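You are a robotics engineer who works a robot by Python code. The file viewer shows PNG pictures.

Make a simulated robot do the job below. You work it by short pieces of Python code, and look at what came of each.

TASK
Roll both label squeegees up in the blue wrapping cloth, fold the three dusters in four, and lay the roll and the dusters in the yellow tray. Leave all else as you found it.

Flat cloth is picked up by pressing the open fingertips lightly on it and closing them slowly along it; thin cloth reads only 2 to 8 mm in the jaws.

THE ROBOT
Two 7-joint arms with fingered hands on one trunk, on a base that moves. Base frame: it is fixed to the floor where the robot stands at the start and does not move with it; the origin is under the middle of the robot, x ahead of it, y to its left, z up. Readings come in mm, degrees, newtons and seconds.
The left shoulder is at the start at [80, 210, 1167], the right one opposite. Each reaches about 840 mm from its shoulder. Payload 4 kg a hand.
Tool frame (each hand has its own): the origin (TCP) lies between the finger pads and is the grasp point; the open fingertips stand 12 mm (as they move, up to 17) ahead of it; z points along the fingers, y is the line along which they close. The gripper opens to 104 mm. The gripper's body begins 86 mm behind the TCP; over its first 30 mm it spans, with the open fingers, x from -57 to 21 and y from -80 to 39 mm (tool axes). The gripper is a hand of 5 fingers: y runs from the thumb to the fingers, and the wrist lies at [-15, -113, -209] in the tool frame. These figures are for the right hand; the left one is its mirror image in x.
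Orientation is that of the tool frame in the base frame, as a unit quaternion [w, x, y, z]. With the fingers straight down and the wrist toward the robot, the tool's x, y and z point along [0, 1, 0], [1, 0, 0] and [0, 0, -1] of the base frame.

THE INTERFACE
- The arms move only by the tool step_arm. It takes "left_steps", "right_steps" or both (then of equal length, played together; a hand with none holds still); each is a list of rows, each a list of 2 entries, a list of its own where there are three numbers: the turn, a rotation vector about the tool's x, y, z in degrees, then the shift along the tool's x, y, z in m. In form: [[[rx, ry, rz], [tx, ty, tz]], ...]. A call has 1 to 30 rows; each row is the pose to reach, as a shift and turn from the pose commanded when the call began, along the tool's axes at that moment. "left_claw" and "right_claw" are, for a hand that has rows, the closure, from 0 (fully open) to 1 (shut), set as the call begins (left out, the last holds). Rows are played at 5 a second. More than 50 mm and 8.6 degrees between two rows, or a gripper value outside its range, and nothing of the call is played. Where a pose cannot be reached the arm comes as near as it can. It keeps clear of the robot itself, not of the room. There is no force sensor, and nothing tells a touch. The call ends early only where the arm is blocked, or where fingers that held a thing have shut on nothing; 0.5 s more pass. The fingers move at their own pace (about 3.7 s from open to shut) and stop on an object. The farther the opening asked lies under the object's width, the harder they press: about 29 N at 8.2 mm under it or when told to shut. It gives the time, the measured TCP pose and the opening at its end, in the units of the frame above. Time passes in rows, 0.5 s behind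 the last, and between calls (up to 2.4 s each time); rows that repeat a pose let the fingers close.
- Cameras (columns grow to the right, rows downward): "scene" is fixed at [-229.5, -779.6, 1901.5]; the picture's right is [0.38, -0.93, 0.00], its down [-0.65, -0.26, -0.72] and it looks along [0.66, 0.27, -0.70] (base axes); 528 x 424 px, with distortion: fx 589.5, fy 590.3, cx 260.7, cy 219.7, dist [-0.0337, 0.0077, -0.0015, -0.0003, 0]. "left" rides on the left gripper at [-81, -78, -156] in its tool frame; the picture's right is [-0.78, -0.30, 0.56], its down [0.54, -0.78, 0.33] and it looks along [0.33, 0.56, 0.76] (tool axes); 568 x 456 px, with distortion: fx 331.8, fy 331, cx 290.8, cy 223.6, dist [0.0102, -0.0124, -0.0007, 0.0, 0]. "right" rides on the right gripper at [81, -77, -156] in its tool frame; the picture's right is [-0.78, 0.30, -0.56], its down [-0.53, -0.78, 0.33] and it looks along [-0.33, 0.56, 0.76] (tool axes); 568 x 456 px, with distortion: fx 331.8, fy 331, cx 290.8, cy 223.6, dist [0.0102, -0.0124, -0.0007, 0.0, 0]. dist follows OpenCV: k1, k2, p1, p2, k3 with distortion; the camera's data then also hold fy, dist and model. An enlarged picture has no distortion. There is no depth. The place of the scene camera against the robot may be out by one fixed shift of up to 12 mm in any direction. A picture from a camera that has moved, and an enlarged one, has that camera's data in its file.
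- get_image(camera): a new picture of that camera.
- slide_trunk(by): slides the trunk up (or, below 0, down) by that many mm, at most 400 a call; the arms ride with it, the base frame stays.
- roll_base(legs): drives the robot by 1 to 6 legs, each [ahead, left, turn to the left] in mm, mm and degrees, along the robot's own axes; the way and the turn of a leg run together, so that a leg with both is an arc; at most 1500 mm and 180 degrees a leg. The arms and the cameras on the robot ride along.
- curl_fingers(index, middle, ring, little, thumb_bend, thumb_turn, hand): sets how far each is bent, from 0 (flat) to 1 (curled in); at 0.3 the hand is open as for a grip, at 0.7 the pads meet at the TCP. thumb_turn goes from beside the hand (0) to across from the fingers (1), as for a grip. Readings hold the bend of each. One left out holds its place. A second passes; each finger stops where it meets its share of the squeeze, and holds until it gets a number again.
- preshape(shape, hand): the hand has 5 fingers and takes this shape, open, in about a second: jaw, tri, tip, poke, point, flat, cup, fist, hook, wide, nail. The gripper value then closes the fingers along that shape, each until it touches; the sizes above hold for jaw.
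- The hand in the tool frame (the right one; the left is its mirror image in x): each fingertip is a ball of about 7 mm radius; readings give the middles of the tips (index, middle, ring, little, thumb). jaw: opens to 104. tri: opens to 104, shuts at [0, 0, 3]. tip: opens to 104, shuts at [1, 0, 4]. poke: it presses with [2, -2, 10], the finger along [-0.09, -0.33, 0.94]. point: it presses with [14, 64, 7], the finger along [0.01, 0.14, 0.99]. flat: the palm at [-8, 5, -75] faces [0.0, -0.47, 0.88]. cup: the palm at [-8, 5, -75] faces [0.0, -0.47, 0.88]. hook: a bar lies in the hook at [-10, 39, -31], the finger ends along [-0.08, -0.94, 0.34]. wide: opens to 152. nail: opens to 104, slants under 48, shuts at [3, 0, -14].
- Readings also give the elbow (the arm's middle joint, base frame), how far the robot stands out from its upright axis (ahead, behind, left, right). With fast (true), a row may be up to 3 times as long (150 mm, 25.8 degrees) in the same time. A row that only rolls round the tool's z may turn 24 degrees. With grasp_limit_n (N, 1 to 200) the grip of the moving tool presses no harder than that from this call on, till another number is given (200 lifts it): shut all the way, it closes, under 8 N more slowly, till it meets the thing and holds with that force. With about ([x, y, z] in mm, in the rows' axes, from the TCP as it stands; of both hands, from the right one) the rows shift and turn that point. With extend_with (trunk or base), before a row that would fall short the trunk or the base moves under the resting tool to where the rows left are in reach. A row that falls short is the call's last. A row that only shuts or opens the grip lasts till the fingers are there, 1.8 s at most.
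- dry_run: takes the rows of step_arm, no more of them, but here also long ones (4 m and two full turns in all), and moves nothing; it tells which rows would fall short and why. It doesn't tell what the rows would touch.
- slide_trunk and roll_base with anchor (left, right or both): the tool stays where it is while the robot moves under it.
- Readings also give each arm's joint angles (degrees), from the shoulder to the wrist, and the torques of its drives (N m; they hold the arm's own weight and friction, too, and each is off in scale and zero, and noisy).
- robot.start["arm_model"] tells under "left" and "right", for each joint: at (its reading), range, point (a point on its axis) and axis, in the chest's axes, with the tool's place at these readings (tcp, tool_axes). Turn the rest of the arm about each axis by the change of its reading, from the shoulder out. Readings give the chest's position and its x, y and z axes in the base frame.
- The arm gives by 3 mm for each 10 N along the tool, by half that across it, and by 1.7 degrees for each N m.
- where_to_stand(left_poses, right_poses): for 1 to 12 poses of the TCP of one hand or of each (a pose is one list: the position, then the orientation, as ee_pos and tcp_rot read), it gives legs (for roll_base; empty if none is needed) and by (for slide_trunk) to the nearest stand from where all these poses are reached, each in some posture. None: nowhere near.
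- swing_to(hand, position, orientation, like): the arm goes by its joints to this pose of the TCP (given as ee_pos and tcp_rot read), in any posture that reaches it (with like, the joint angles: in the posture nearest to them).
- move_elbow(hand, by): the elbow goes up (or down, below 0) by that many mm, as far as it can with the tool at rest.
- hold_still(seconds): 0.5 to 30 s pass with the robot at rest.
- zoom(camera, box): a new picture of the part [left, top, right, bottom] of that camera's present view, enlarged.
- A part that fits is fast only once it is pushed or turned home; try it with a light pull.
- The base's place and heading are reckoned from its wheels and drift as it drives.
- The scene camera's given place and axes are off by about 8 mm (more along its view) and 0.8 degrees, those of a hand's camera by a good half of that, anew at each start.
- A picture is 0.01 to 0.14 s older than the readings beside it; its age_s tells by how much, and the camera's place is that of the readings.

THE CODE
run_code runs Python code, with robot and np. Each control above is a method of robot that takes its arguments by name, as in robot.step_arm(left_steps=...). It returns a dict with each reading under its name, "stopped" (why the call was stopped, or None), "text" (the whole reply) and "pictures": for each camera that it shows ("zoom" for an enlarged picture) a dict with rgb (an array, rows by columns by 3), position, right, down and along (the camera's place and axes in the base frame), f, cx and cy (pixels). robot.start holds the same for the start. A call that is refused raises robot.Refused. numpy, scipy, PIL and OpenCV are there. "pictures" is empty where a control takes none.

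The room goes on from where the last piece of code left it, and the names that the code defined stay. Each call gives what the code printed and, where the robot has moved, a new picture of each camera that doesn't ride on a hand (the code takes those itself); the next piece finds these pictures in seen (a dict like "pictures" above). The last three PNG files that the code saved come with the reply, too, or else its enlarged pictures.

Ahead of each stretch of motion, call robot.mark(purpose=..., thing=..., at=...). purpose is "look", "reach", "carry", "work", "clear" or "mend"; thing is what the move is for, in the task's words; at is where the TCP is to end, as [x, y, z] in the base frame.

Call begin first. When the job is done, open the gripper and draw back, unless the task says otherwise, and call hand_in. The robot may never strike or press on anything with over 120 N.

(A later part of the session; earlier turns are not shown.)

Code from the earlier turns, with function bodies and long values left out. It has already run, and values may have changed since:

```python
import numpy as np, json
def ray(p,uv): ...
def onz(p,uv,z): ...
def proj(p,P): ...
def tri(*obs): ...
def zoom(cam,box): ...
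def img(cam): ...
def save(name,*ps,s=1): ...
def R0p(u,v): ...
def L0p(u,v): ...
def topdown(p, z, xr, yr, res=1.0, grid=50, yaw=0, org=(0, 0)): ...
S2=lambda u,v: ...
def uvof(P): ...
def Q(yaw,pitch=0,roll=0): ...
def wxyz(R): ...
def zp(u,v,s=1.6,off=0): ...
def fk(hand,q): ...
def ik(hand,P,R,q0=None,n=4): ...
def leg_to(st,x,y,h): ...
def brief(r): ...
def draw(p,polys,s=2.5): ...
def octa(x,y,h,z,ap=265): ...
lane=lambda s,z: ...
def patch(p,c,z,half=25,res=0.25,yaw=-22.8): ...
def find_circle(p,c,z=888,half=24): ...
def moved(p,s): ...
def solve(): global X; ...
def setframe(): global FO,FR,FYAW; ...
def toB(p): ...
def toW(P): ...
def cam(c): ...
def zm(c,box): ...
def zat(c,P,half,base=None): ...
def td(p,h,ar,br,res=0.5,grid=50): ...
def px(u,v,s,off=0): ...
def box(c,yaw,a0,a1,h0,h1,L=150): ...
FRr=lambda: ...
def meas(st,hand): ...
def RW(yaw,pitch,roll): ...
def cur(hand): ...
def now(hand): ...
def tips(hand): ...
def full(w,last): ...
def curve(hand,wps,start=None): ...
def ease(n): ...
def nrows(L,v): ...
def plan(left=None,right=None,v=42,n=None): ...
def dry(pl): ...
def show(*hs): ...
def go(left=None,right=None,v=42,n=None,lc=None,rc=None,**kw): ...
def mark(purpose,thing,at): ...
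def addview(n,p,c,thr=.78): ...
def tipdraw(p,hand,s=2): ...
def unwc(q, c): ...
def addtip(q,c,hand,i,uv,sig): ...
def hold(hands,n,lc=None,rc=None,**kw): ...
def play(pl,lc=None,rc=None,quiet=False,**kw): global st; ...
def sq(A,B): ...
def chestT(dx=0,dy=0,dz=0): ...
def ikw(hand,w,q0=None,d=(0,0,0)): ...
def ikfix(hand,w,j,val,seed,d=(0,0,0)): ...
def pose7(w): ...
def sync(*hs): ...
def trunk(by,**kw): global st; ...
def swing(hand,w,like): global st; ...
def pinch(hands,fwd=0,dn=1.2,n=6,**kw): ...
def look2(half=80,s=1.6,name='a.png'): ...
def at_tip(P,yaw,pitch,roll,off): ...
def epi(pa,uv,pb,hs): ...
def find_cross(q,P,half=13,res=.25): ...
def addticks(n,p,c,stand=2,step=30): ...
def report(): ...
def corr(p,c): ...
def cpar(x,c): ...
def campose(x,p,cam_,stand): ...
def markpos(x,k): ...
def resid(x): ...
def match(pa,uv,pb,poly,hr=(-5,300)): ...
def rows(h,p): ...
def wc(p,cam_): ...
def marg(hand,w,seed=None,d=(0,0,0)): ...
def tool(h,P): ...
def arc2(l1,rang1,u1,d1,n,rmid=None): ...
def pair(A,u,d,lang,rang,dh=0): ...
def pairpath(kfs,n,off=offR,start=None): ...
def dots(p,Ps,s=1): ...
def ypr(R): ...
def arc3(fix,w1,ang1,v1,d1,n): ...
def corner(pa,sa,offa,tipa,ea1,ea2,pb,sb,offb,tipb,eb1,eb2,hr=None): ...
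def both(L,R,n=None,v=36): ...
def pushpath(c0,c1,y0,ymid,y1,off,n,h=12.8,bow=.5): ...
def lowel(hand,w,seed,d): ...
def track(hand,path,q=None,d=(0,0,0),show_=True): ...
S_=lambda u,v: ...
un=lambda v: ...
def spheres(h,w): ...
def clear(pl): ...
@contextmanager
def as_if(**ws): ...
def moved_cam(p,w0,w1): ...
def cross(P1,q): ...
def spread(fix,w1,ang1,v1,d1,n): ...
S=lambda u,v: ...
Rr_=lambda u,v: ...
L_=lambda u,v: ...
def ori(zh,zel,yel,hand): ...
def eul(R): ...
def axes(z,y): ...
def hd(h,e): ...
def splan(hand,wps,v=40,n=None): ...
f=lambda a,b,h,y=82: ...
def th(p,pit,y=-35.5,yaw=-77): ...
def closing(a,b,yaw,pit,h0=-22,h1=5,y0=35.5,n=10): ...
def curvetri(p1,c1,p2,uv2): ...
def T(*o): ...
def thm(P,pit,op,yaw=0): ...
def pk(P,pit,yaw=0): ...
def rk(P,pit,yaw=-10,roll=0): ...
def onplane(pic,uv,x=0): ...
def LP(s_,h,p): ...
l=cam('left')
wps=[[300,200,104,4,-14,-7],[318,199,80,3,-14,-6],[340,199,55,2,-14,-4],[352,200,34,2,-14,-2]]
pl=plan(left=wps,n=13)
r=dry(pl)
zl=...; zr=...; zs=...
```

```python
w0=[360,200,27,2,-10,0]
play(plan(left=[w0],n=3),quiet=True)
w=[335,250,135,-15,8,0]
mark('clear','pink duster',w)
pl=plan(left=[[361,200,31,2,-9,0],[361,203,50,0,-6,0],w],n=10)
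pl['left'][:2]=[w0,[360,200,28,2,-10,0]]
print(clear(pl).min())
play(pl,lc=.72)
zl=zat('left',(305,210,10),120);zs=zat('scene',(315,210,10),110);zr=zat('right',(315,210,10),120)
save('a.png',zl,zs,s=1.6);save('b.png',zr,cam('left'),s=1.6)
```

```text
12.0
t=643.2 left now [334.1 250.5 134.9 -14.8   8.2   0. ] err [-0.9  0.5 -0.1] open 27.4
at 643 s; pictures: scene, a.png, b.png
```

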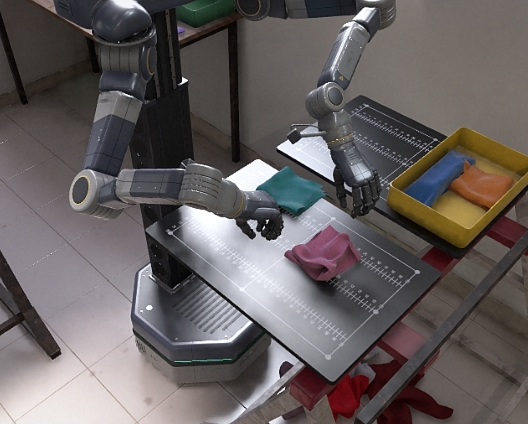

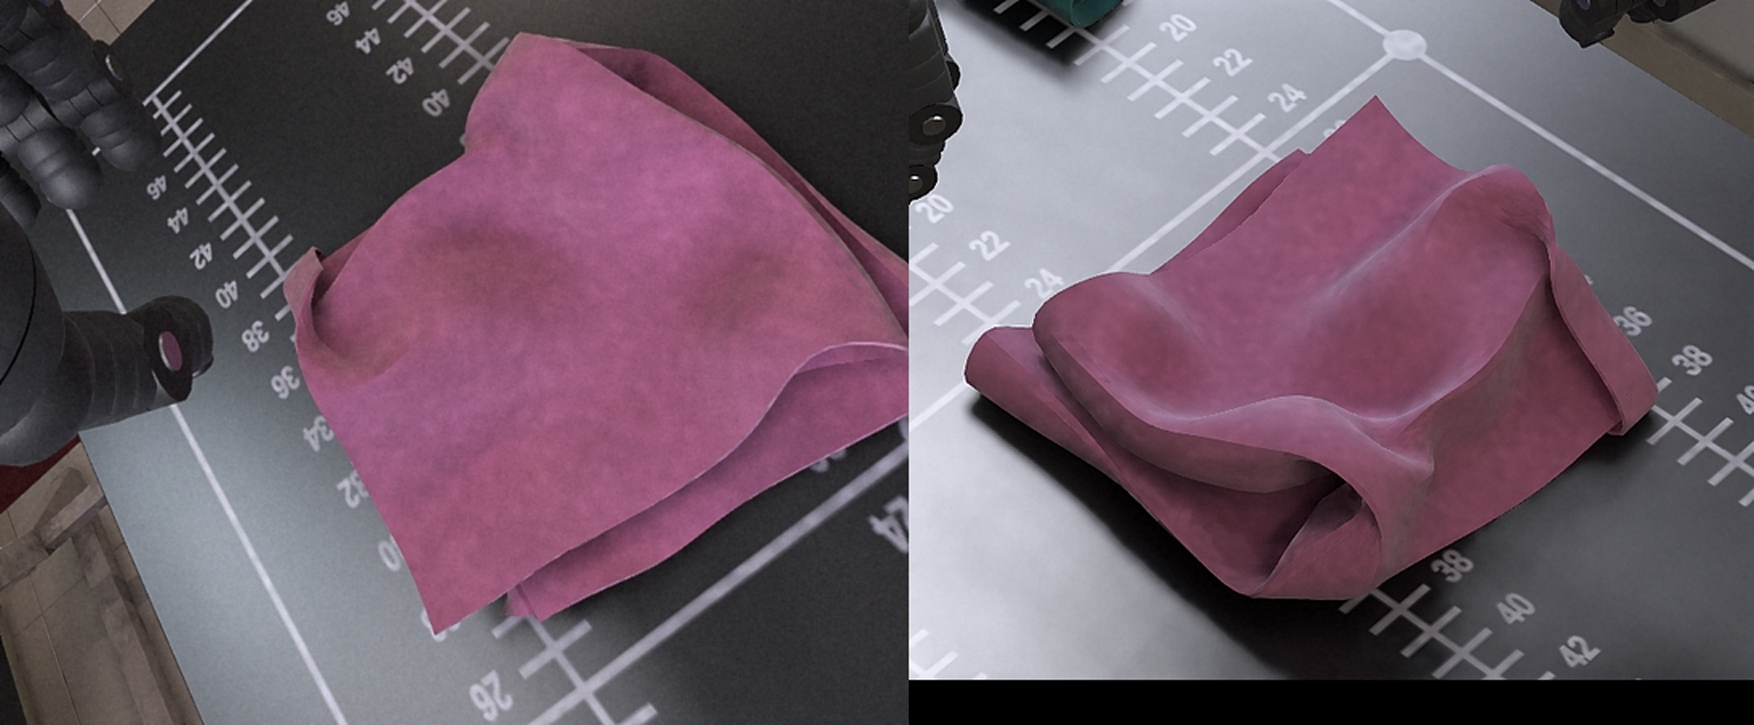

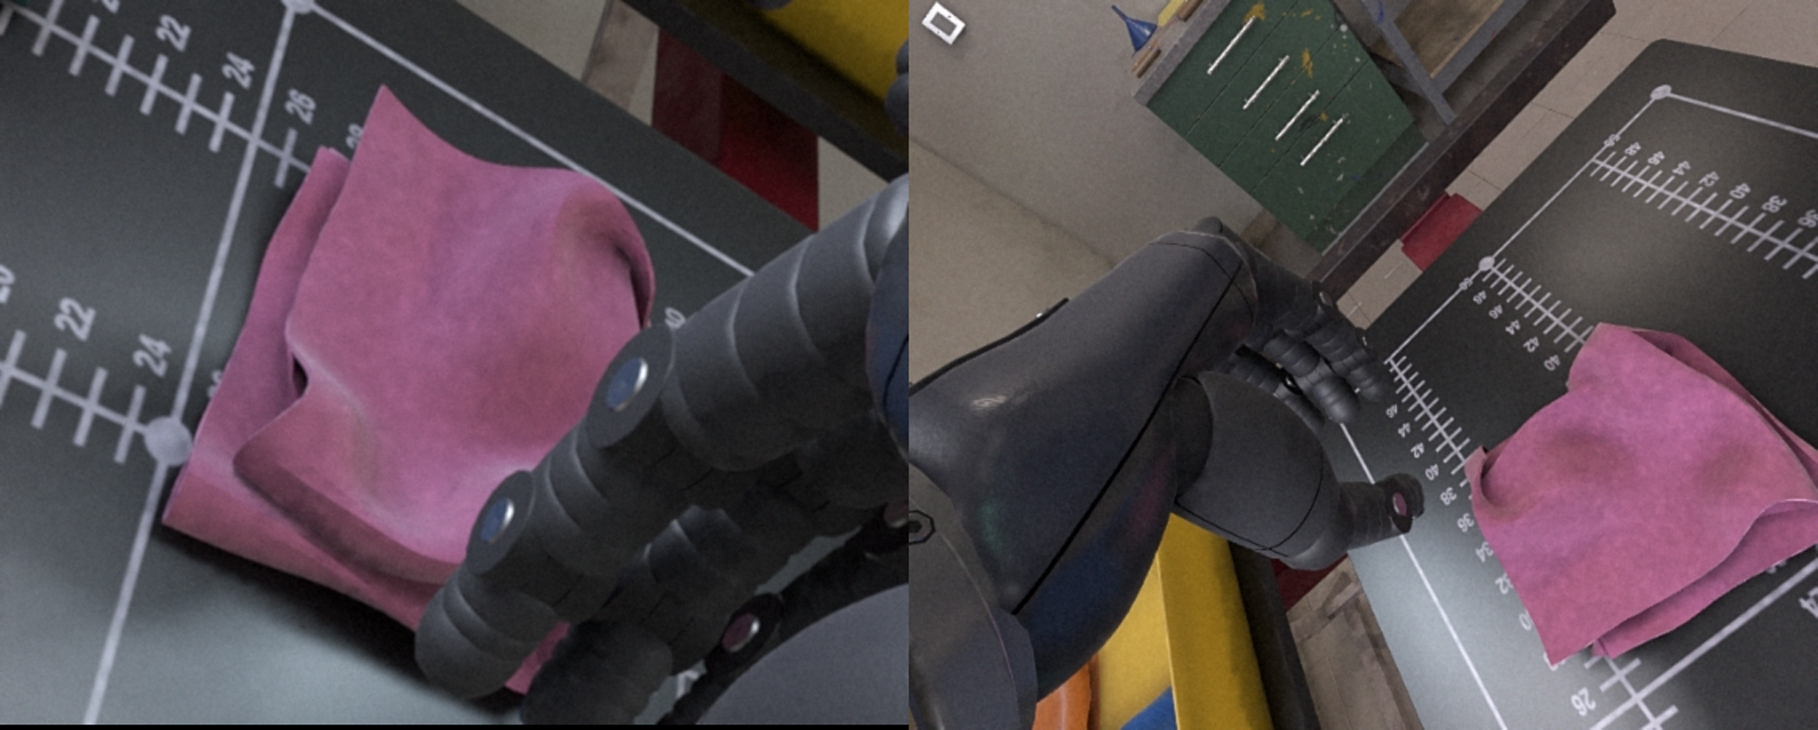

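```python
print('c1',T((zl,px(433,635,1.6)),(zs,px(1375,96,1.6,909)))[:2],'c3',T((zl,px(540,620,1.6)),(zs,px(1300,150,1.6,909)))[:2])
ts=zat('scene',(112,320,5),110);tr=zat('right',(112,320,5),120)
save('a.png',ts,tr,s=1.6)
for w in ([115,305,12,10,0,0],[115,305,12,0,0,0],[120,300,12,-40,0,0],[130,320,12,-80,0,0],[150,290,12,15,0,0]): print(w,marg('left',w))
for w in ([315,203,12,0,0,0],[290,260,12,50,0,0],[250,322,12,100,0,0],[315,203,12,-10,0,0]): print(w,marg('right',w))
```

```text
c1 (array([271., 277.,  24.]), [0.6, 0.6]) c3 (array([263., 256.,  12.]), [1.1, 1.1])
[115, 305, 12, 10, 0, 0] (24, array([  13.,   71., -123.,  114.,   26.,  -90.,  125.]), array([109., 565., 313.]))
[115, 305, 12, 0, 0, 0] (24, array([  22.,   66., -123.,  116.,   17.,  -85.,  110.]), array([ 83., 601., 289.]))
[120, 300, 12, -40, 0, 0] (26, array([  45.,   63., -121.,  116.,   22.,  -52.,   53.]), array([  7., 679., 270.]))
[130, 320, 12, -80, 0, 0] (25, array([  42.,   79., -122.,  104.,   88.,  -28.,  -27.]), array([ 34., 689., 353.]))
[150, 290, 12, 15, 0, 0] (27, array([   8.,   75., -120.,  106.,   33.,  -87.,  126.]), array([121., 542., 332.]))
[315, 203, 12, 0, 0, 0] (40, array([ 23.,  32., -62.,  87.,   3., -75.,  45.]), array([  1., -21., 142.]))
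[290, 260, 12, 50, 0, 0] (55, array([ 29.,  41., -70.,  83.,  42., -60.,  -6.]), array([ 27., -53., 168.]))
[250, 322, 12, 100, 0, 0] (45, array([ 14.,  51., -67.,  64.,  77., -70., -60.]), array([ 85., -12., 206.]))
[315, 203, 12, -10, 0, 0] (34, array([ 15.,  31., -55.,  85.,  -4., -81.,  53.]), array([  1.,   0., 137.]))
at 643 s; pictures: a.png
```

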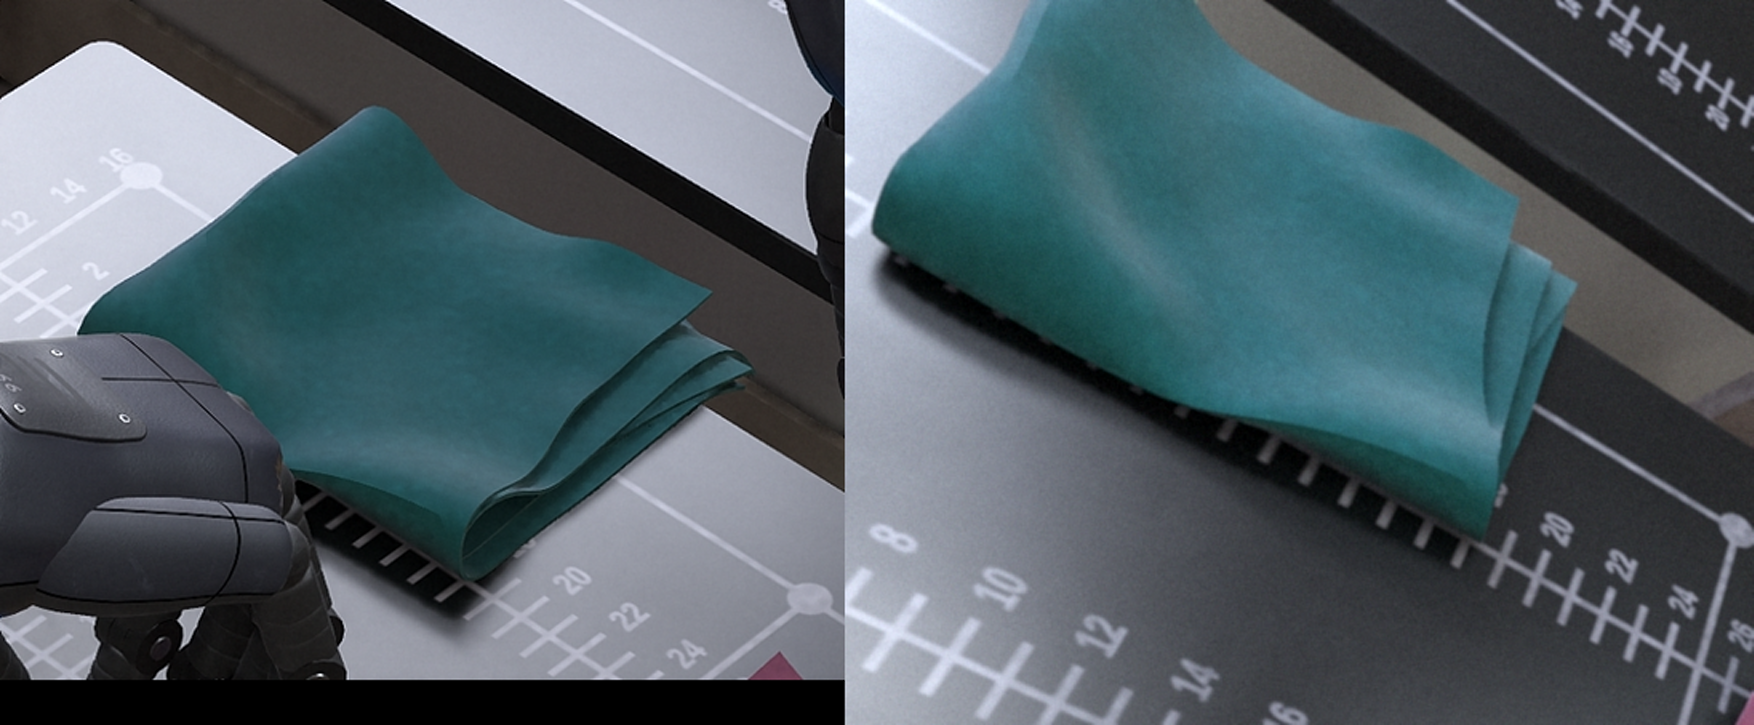

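```python
print([onz(ts,px(*uv,1.6),h).round().tolist() for uv,h in [((78,335),5),((375,106),22),((468,580),0),((710,293),18),((752,370),3)]])
w=[110,316,62,10,0,0]
pl={'left':splan('left',[[200,292,115,0,4,0],w],v=42)}
r=dry(pl);print('short' in r['text'],clear(pl).min(),len(pl['left']))
if 'short' not in r['text']:
    mark('reach','teal duster',[110,318,11]);play(pl,lc=.47)
    zl=zat('left',(110,320,5),110);zs=zat('scene',(110,320,20),120)
    save('a.png',cam('left'),zs,s=1.6)
```

```text
[[41.0, 253.0, 5.0], [45.0, 370.0, 22.0], [181.0, 260.0, 0.0], [163.0, 379.0, 18.0], [182.0, 377.0, 3.0]]
every row is in reach
left fingertips at the last pose, as now bent (base frame): [[875.0, -445.0, 940.0], [892.0, -449.0, 940.0], [907.0, -453.0, 944.0], [921.0, -459.0, 957.0], [890.0, -403.0, 941.0]]
False 110.0 8
t=645.4 left now [109.7 317.   61.7  10.    0.   -0.1] err [-0.3  1.  -0.3] open 52.5
at 645 s; pictures: scene, a.png
```

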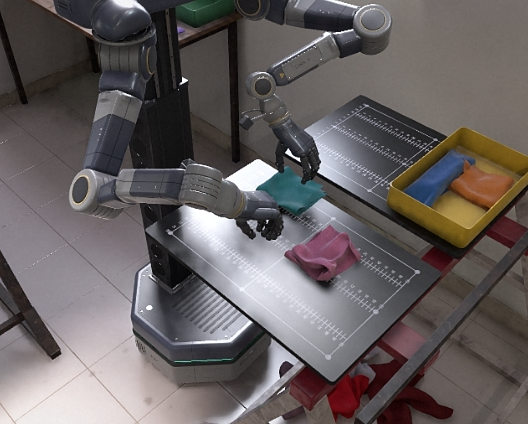

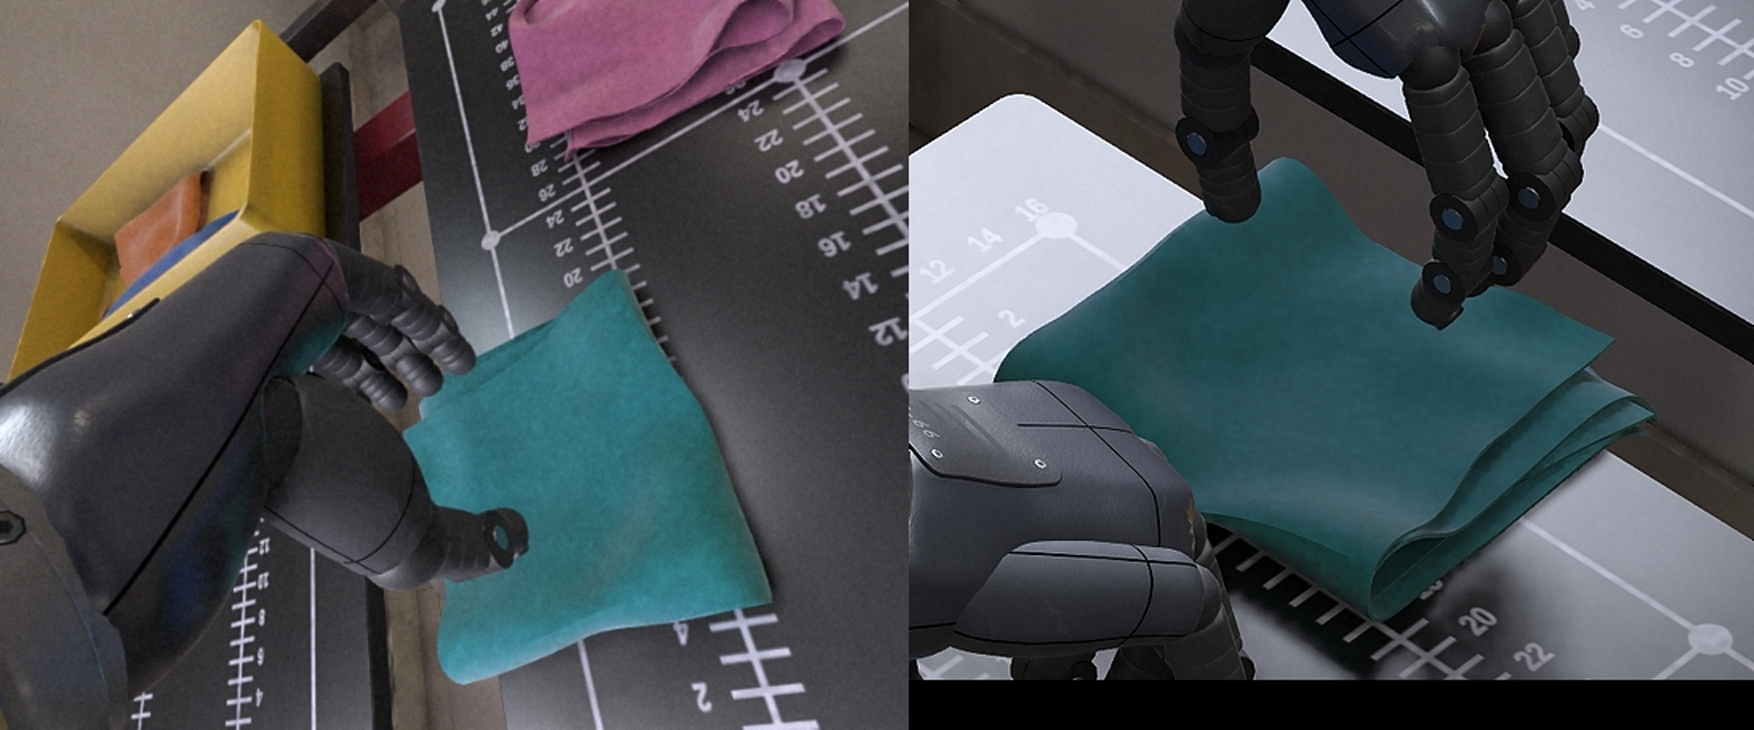

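```python
print(now('left'),cur('left'))
l=cam('left');print([onz(l,px(*uv,1.6),h).round().tolist() for uv,h in [((460,683),20),((600,628),15),((770,600),8)]])
p1=plan(left=[[118,315,10.5,10,0,0]],n=6)
r=dry(p1);print('short' in r['text'])
if 'short' not in r['text']:
    mark('reach','teal duster',[118,315,10.5]);play(p1)
    wps=[[124,298,10.5,-10,0,0],[132,294,10.5,-35,0,0],[138,302,10.5,-58,0,0],[140,314,10.5,-73,0,0]]
    p2=plan(left=wps,n=17)
    r=dry(p2);print('short' in r['text'],clear(p2).min())
    if 'short' not in r['text'] and now('left')[2]<14:
        mark('carry','teal duster',wps[-1]);play(p2)
    zs=zat('scene',(135,320,20),120)
    save('a.png',cam('left'),zs,s=1.6)
```

```text
[109.7 317.   61.7  10.    0.   -0.1] [110. 316.  62.  10.  -0.   0.]
[[34.0, 364.0, 20.0], [44.0, 304.0, 15.0], [43.0, 248.0, 8.0]]
every row is in reach
left fingertips at the last pose, as now bent (base frame): [[869.0, -465.0, 888.0], [885.0, -469.0, 888.0], [901.0, -473.0, 892.0], [916.0, -478.0, 904.0], [888.0, -398.0, 889.0]]
False
t=647.0 left now [117.8 316.1  12.4  10.    0.4  -0.1] err [-0.2  1.1  1.9] open 53.9
every row is in reach
left fingertips at the last pose, as now bent (base frame): [[839.0, -444.0, 888.0], [837.0, -461.0, 888.0], [835.0, -477.0, 892.0], [832.0, -493.0, 904.0], [908.0, -456.0, 889.0]]
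False 212.0
t=650.9 left now [139.8 313.8  12.4 -73.    0.2   0.1] err [-0.2 -0.2  1.9] open 55.7
at 651 s; pictures: scene, a.png
```

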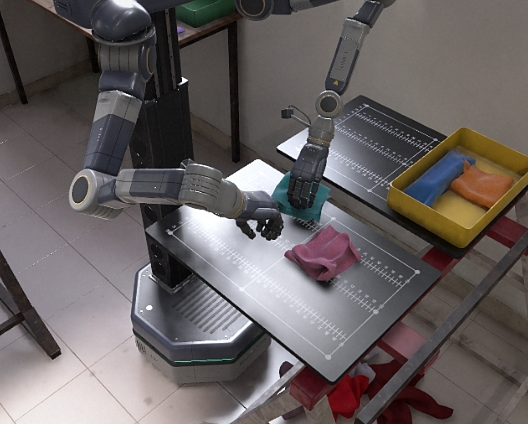

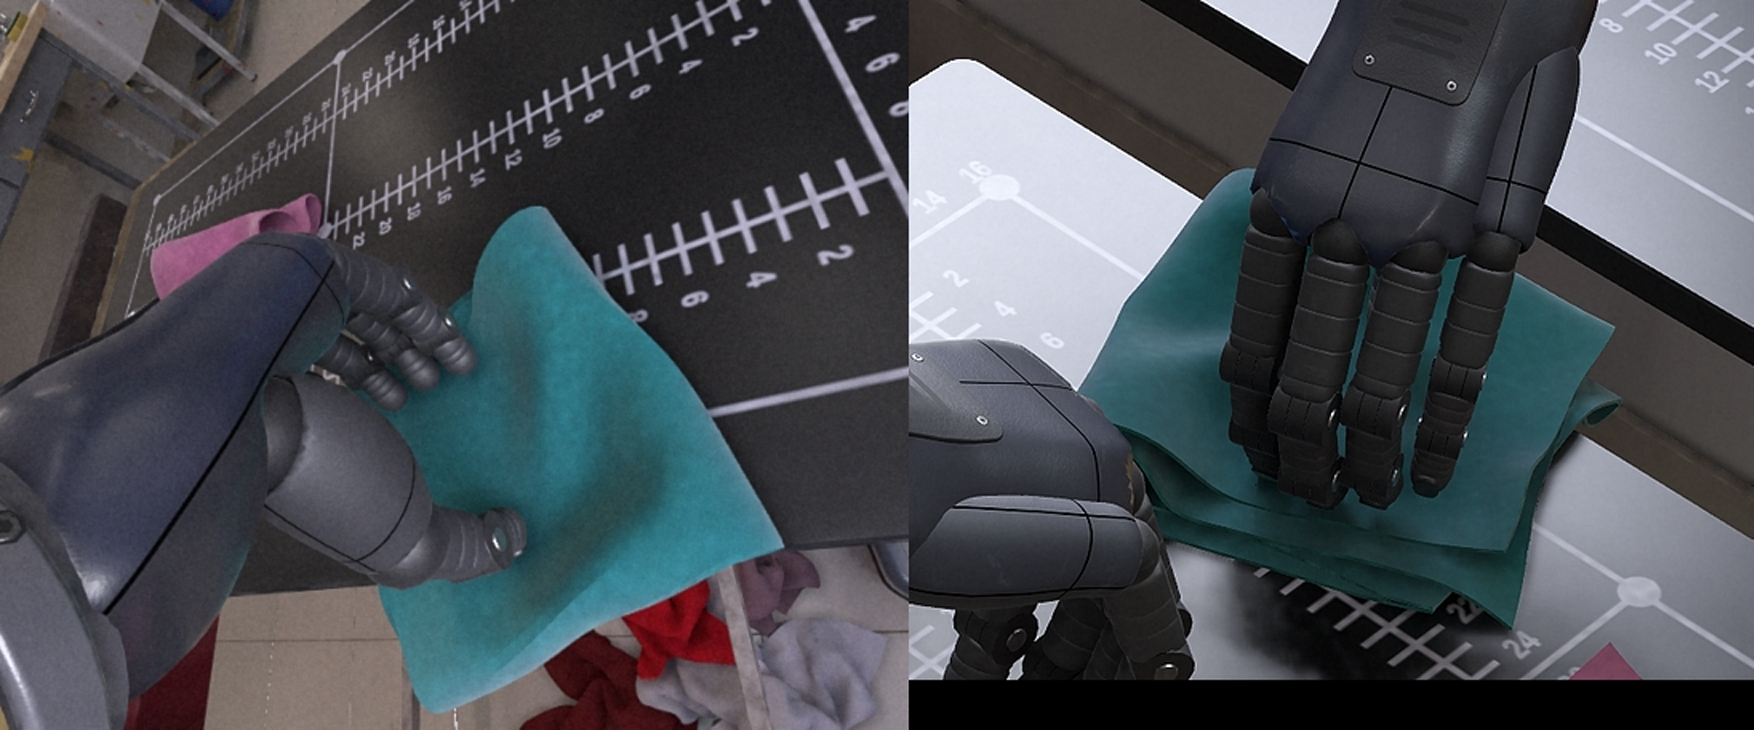

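```python
l=cam('left')
print('top loop end',T((l,px(435,712,1.6)),(zs,px(1614,326,1.6,909)))[:2])
print('spine corner',[onz(l,px(783,547,1.6),h).round().tolist() for h in (0,10,20)])
print('mid',[onz(l,px(600,630,1.6),h).round().tolist() for h in (0,10,20)])
print('low loop',[onz(zs,px(1620,402,1.6,909),h).round().tolist() for h in (-10,0,10)])
z1=zat('scene',(200,340,5),55);z2=zat('right',(190,330,5),80)
save('a.png',z1,z2,s=1.6)
```

```text
top loop end (array([171., 402.,  -3.]), [1.9, 1.9])
spine corner [[53.0, 359.0, 0.0], [52.0, 359.0, 10.0], [51.0, 360.0, 20.0]]
mid [[106.0, 377.0, 0.0], [102.0, 376.0, 10.0], [98.0, 376.0, 20.0]]
low loop [[189.0, 386.0, -10.0], [196.0, 377.0, 0.0], [202.0, 368.0, 10.0]]
at 651 s; pictures: a.png
```

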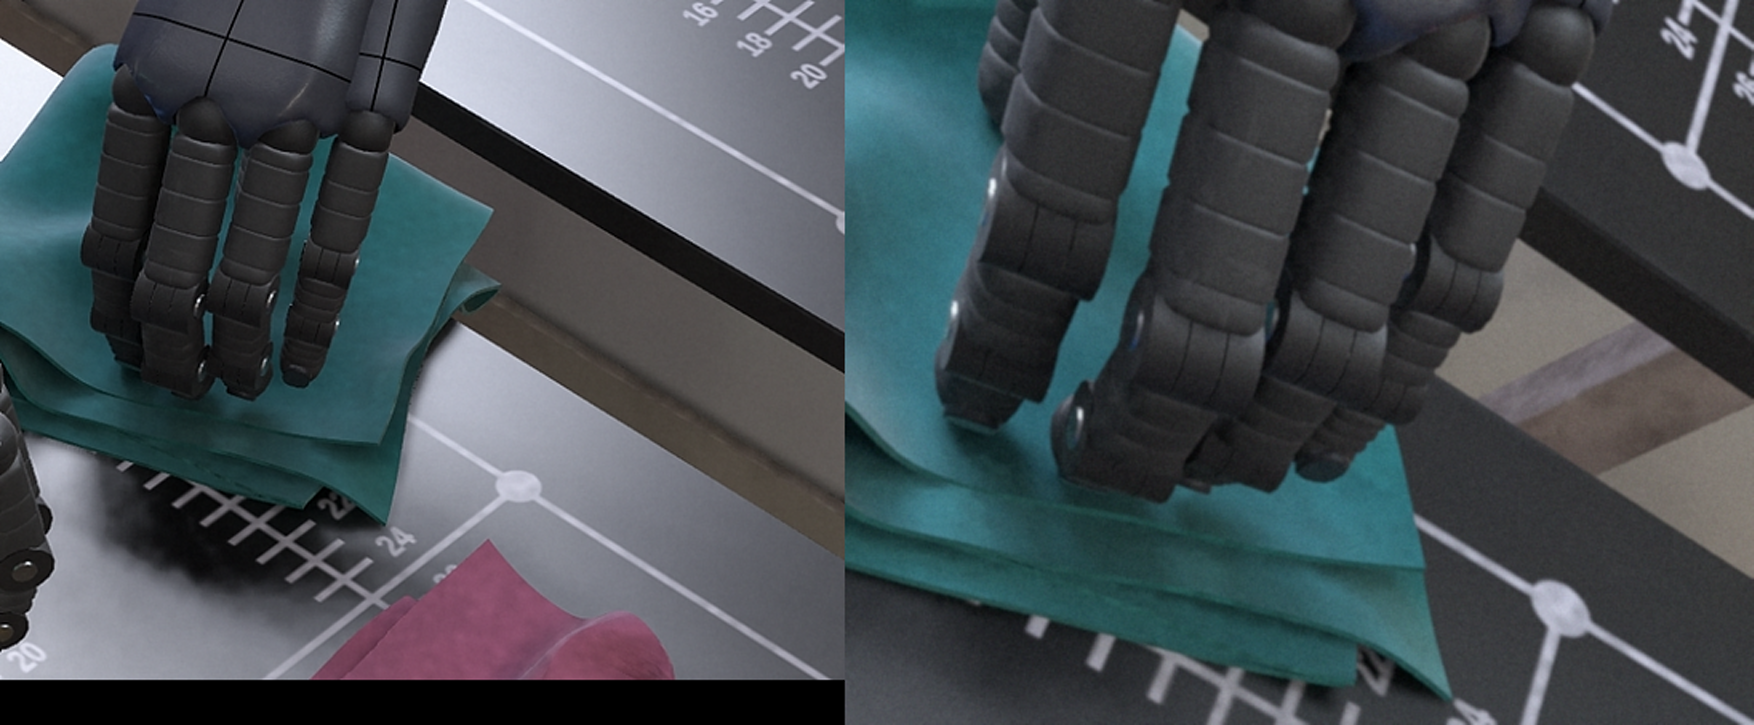

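```python
w=[141,333,10.8,-82,0,0]
p2=plan(left=[w],n=5)
r=dry(p2);print('short' in r['text'])
mark('carry','teal duster',w);play(p2)
w=[122,385,60,-82,30,0]
pl=plan(left=[[139,338,42,-82,4,0],[128,368,62,-82,20,0],w],n=9)
r=dry(pl);print('short' in r['text'],marg('left',w)[0])
if 'short' not in r['text']:
    mark('reach','teal duster',w);play(pl,lc=.27)
    zl=zat('left',(125,375,0),105);zs=zat('scene',(135,350,20),120)
    save('a.png',zl,zs,s=1.6);save('b.png',zat('right',(135,350,10),120),s=1.6);print(tips('left').round())
```

```text
every row is in reach
left fingertips at the last pose, as now bent (base frame): [[858.0, -447.0, 889.0], [851.0, -464.0, 889.0], [849.0, -479.0, 893.0], [843.0, -494.0, 905.0], [924.0, -469.0, 890.0]]
False
t=652.4 left now [140.9 333.3  12.2 -82.    0.3  -0.1] err [-0.1  0.3  1.4] open 55.7
every row is in reach
left fingertips at the last pose, as now bent (base frame): [[913.0, -449.0, 955.0], [913.0, -466.0, 955.0], [909.0, -481.0, 959.0], [909.0, -498.0, 971.0], [974.0, -469.0, 921.0]]
False 24
t=655.7 left now [121.7 385.8  58.8 -81.8  29.7   0.2] err [-0.3  0.8 -1.2] open 75.8
[[122. 344.  78.]
 [138. 347.  78.]
 [154. 350.  82.]
 [168. 359.  92.]
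 [116. 424.  33.]]
at 656 s; pictures: scene, a.png, b.png
```

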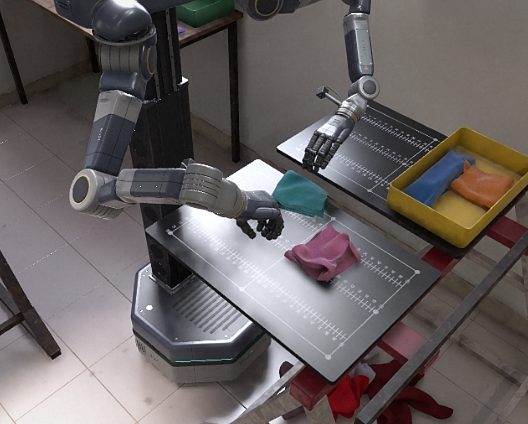

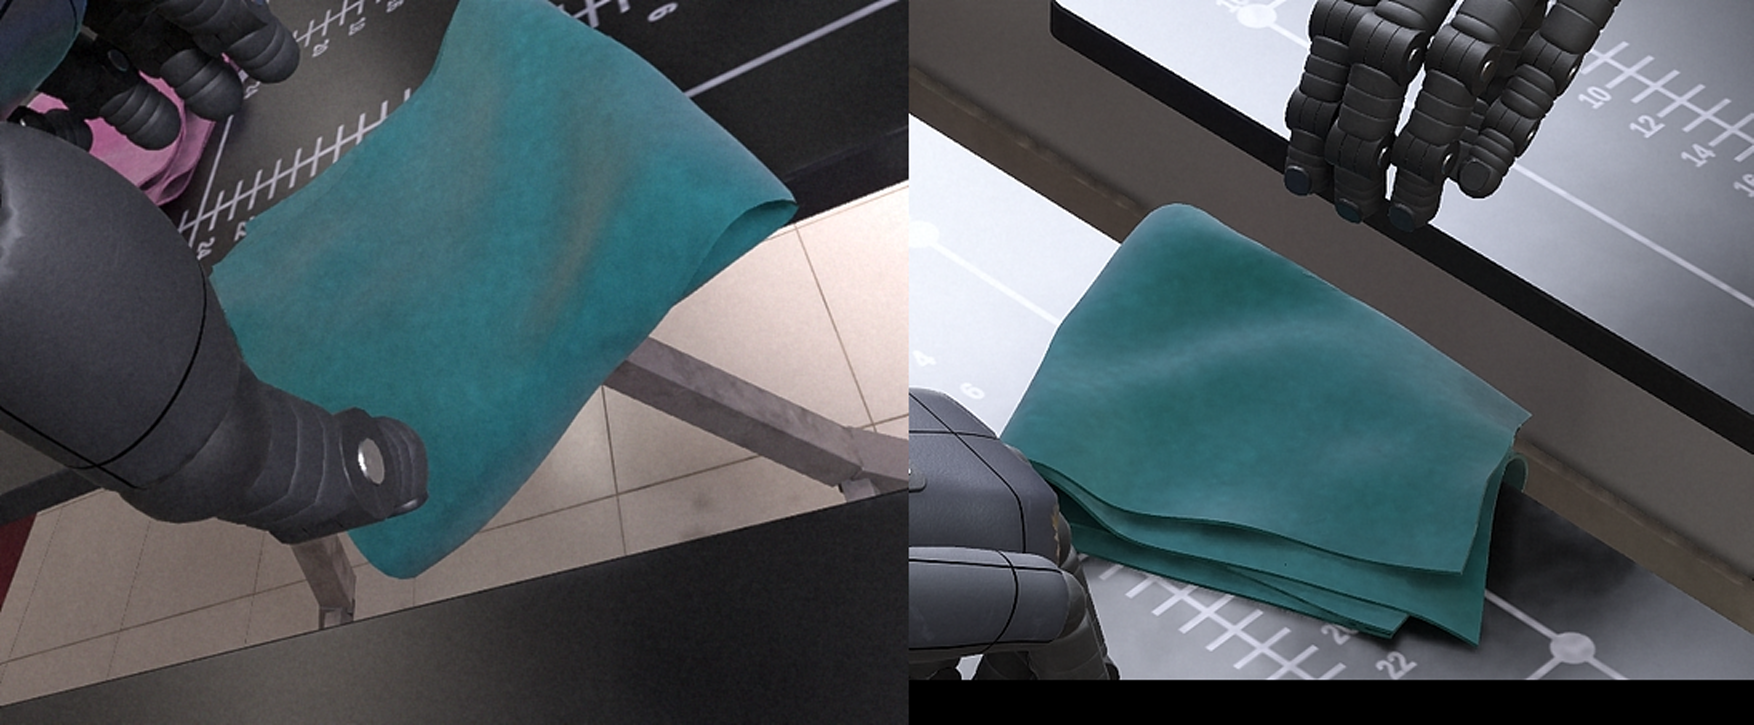

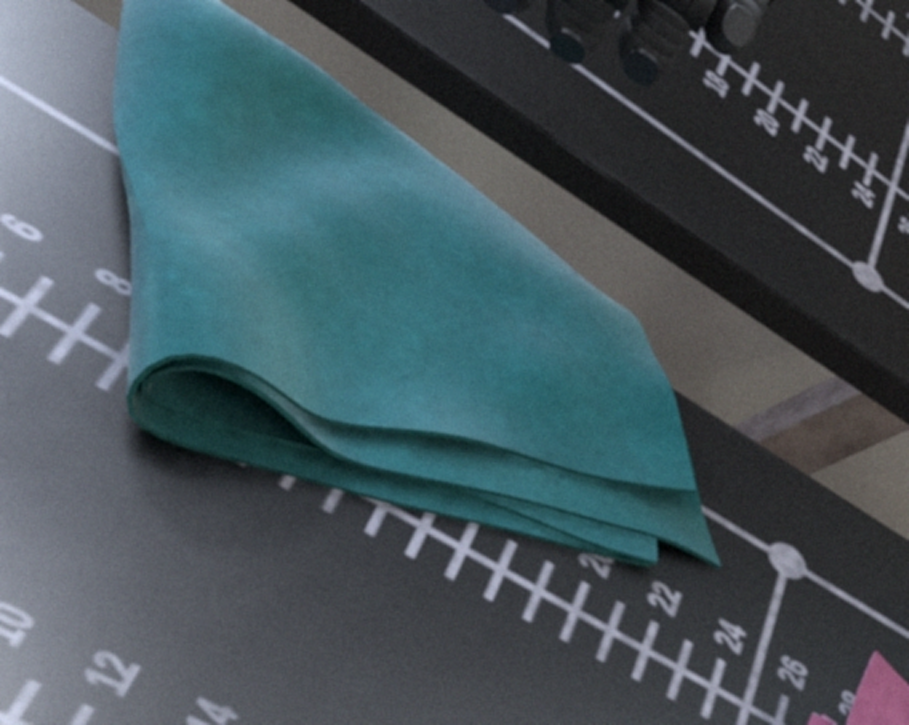

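```python
for uv in [(795,212),(672,305),(605,385),(520,490),(450,555),(400,578)]:
    print(uv,[onz(zl,px(*uv,1.6),h).round().tolist() for h in (15,5,-5,-15,-25)])
for uv in [(1180,205),(1290,262),(1400,335),(1530,415),(1527,465)]:
    print(uv,[onz(zs,px(*uv,1.6,909),h).round().tolist() for h in (25,15,5,-5,-15,-25)])
print(zl['position'])
save('a.png',zat('left',(75,380,5),45),zat('scene',(195,380,-5),35),s=1.6)
```

```text
(795, 212) [[42.0, 384.0, 15.0], [44.0, 374.0, 5.0], [45.0, 364.0, -5.0], [47.0, 354.0, -15.0], [48.0, 344.0, -25.0]]
(672, 305) [[68.0, 394.0, 15.0], [71.0, 385.0, 5.0], [74.0, 376.0, -5.0], [78.0, 367.0, -15.0], [81.0, 358.0, -25.0]]
(605, 385) [[83.0, 406.0, 15.0], [87.0, 398.0, 5.0], [92.0, 390.0, -5.0], [96.0, 382.0, -15.0], [100.0, 374.0, -25.0]]
(520, 490) [[102.0, 422.0, 15.0], [107.0, 415.0, 5.0], [113.0, 408.0, -5.0], [119.0, 401.0, -15.0], [124.0, 394.0, -25.0]]
(450, 555) [[116.0, 430.0, 15.0], [123.0, 424.0, 5.0], [130.0, 417.0, -5.0], [136.0, 411.0, -15.0], [143.0, 404.0, -25.0]]
(400, 578) [[127.0, 432.0, 15.0], [135.0, 426.0, 5.0], [142.0, 419.0, -5.0], [150.0, 413.0, -15.0], [157.0, 407.0, -25.0]]
(1180, 205) [[66.0, 361.0, 25.0], [58.0, 370.0, 15.0], [50.0, 380.0, 5.0], [42.0, 389.0, -5.0], [34.0, 398.0, -15.0], [26.0, 408.0, -25.0]]
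(1290, 262) [[106.0, 364.0, 25.0], [98.0, 374.0, 15.0], [91.0, 383.0, 5.0], [83.0, 392.0, -5.0], [76.0, 402.0, -15.0], [68.0, 411.0, -25.0]]
(1400, 335) [[149.0, 362.0, 25.0], [142.0, 372.0, 15.0], [135.0, 381.0, 5.0], [128.0, 390.0, -5.0], [121.0, 400.0, -15.0], [114.0, 409.0, -25.0]]
(1530, 415) [[197.0, 362.0, 25.0], [190.0, 371.0, 15.0], [184.0, 381.0, 5.0], [177.0, 390.0, -5.0], [171.0, 399.0, -15.0], [164.0, 409.0, -25.0]]
(1527, 465) [[210.0, 345.0, 25.0], [203.0, 354.0, 15.0], [197.0, 364.0, 5.0], [190.0, 373.0, -5.0], [184.0, 382.0, -15.0], [177.0, 391.0, -25.0]]
[ 22.4 520.7 154.2]
at 656 s; pictures: a.png
```

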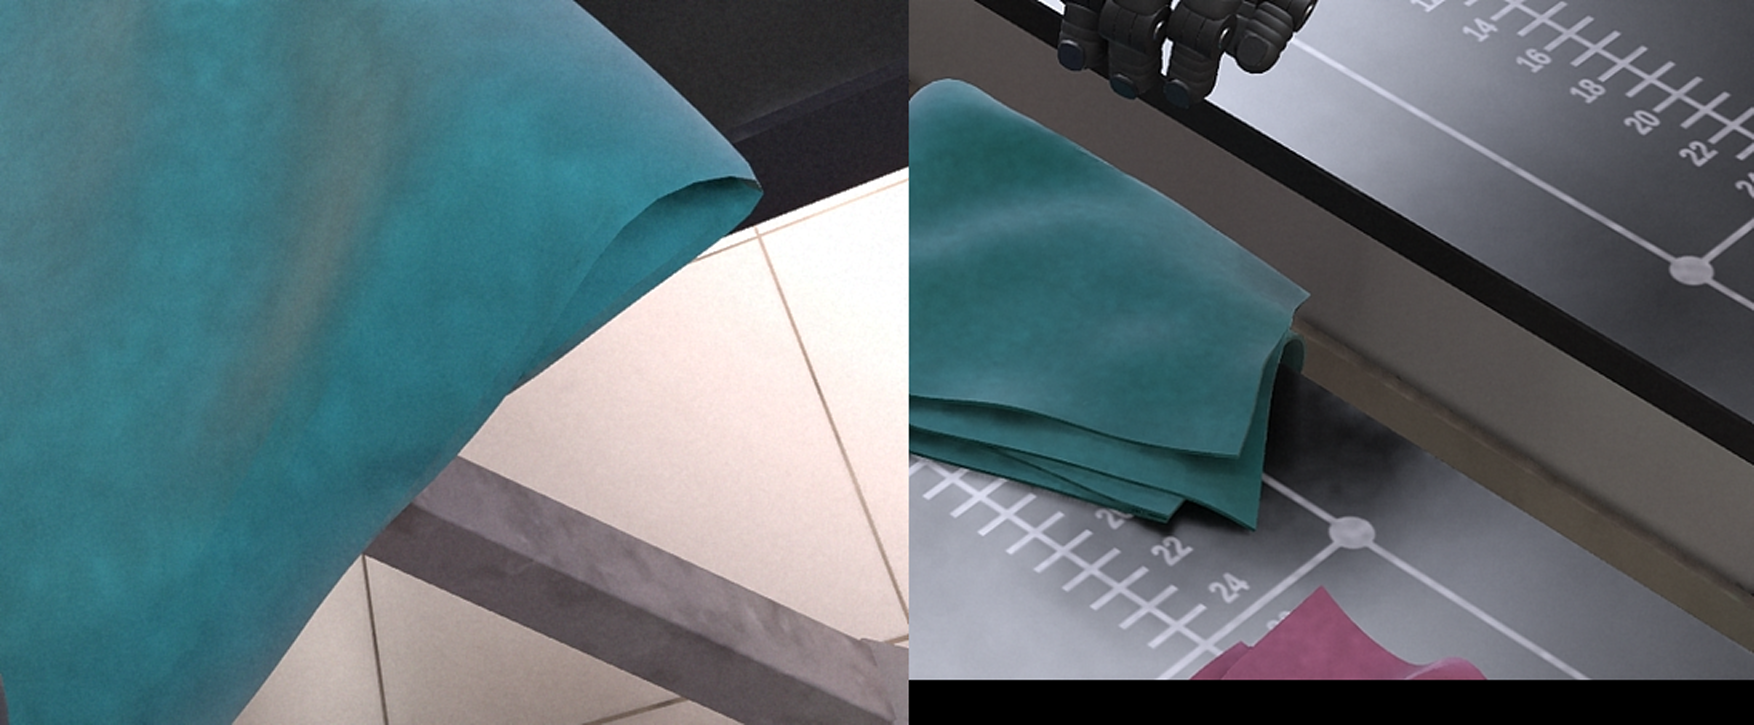

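```python
wl=[115,520,165,-80,30,0];wr=[126,311,55,102,0,0]
pl=plan(left=[[120,440,125,-81,30,0],wl],right=[[190,180,130,92,2,0],wr],v=42)
tw=[[125,281,10,92,0,0],[125,275,10,55,0,0],[128,296,10,20,0,0],[135,327,10,-5,0,0]]
print(len(pl['left']),clear(pl).min(),marg('left',wl)[0],[marg('right',w)[0] for w in [wr]+tw])
sa,ra=spheres('left',wl)
for w in tw:
    sb,rb=spheres('right',w);print((np.linalg.norm(sa[:,None]-sb[None],axis=2)-ra[:,None]-rb[None]).min().round())
r=dry(pl);print('short' in r['text'])
print([onz(zs,px(*uv,1.6,909),h).round().tolist() for uv,h in [((1480,643),2),((1463,571),12),((1395,636),0),((1070,550),0),((1060,325),15)]])
```

```text
11 138.0 24 [35, 37, 35, 37, 37]
185.0
201.0
143.0
67.0
every row is in reach
left fingertips at the last pose, as now bent (base frame): [[1034.0, -491.0, 1066.0], [1031.0, -508.0, 1066.0], [1028.0, -524.0, 1070.0], [1033.0, -540.0, 1081.0], [1110.0, -513.0, 1021.0]]
right fingertips at the last pose, as now bent (base frame): [[886.0, -435.0, 933.0], [883.0, -452.0, 933.0], [880.0, -469.0, 937.0], [881.0, -483.0, 949.0], [863.0, -437.0, 935.0]]
False
[[232.0, 302.0, 2.0], [217.0, 311.0, 12.0], [213.0, 289.0, 0.0], [126.0, 251.0, 0.0], [70.0, 306.0, 15.0]]
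at 656 s; pictures: scene
```

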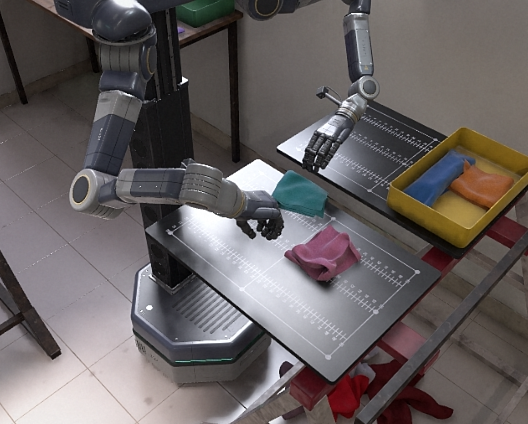

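```python
wr=[132,320,10.3,112,0,0]
pl=plan(left=[[120,440,125,-81,30,0],wl],right=[[190,190,130,97,2,0],[135,312,62,111,0,0],wr],n=15)
tw=[[127,288,10.3,102,0,0],[124,278,10.3,65,0,0],[126,296,10.3,25,0,0],[132,326,10.3,-4,0,0]]
r=dry(pl);print('short' in r['text'],clear(pl).min())
if 'short' not in r['text']:
    mark('reach','teal duster',wr);play(pl,rc=.56)
    print(tips('right').round())
    save('a.png',zat('right',(137,330,5),130),zat('scene',(137,320,20),130),s=1.6)
```

```text
every row is in reach
left fingertips at the last pose, as now bent (base frame): [[1034.0, -491.0, 1066.0], [1031.0, -508.0, 1066.0], [1028.0, -524.0, 1070.0], [1033.0, -540.0, 1081.0], [1110.0, -513.0, 1021.0]]
right fingertips at the last pose, as now bent (base frame): [[891.0, -442.0, 889.0], [891.0, -459.0, 889.0], [891.0, -476.0, 893.0], [894.0, -490.0, 905.0], [869.0, -448.0, 891.0]]
False 105.0
t=659.8 left now [114.3 520.3 164.4 -80.2  29.8  -0. ] err [-0.7  0.3 -0.6] open 75.8
t=659.8 right now [131.5 321.4  12.3 111.7  -0.3  -0.2] err [-0.5  1.4  2. ] open 45.8
[[114. 347.   8.]
 [129. 353.   8.]
 [145. 360.  12.]
 [159. 367.  25.]
 [143. 293.   9.]]
at 660 s; pictures: scene, a.png
```

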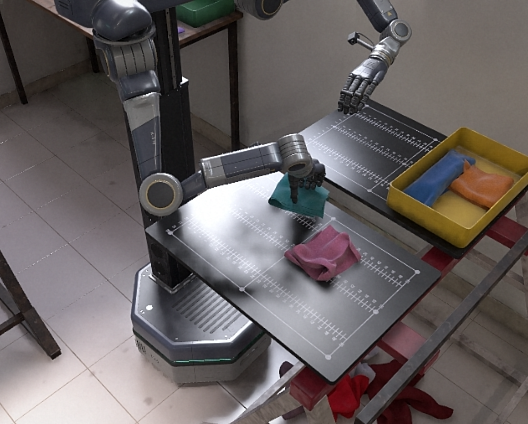

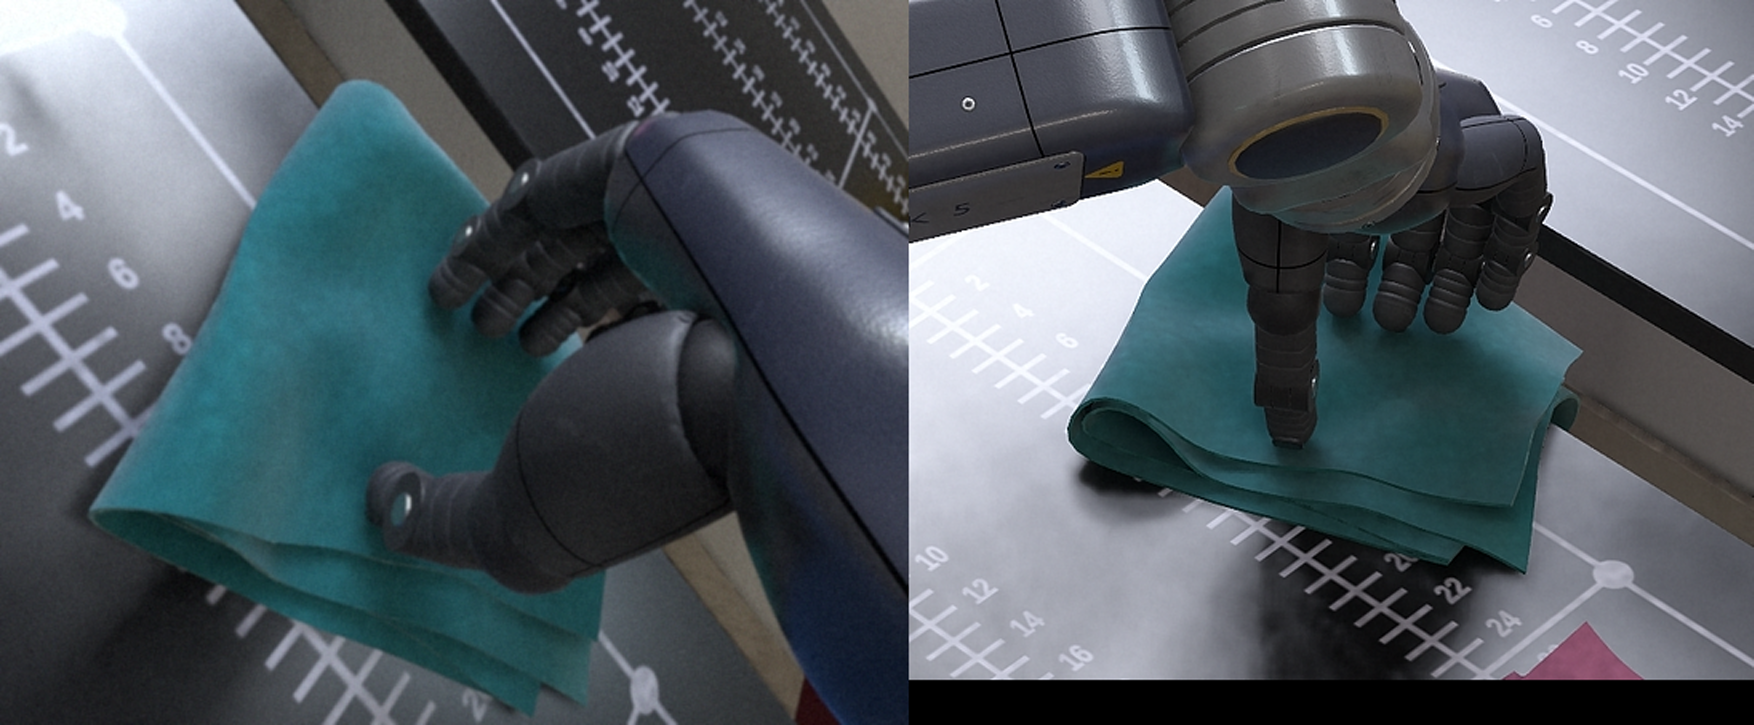

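```python
tw=[[127,288,10.3,102,0,0],[124,278,10.3,65,0,0],[126,296,10.3,25,0,0],[131,322,10.3,-2,0,0]]
pl=plan(right=tw,n=23)
r=dry(pl);print('short' in r['text'],clear(pl).min())
if 'short' not in r['text']:
    mark('carry','teal duster',tw[-1]);play(pl)
    zr=zat('right',(137,330,5),130);zs=zat('scene',(137,330,20),130);zl=zat('left',(137,360,5),130)
    save('a.png',zr,zs,s=1.6);save('b.png',zl,s=1.6)
```

```text
every row is in reach
right fingertips at the last pose, as now bent (base frame): [[876.0, -478.0, 889.0], [860.0, -471.0, 889.0], [845.0, -465.0, 893.0], [831.0, -460.0, 905.0], [895.0, -420.0, 889.0]]
False 78.0
t=664.6 right now [130.7 323.3  12.3  -1.5   0.   -0.2] err [-0.3  1.3  2. ] open 45.4
at 665 s; pictures: scene, a.png, b.png
```

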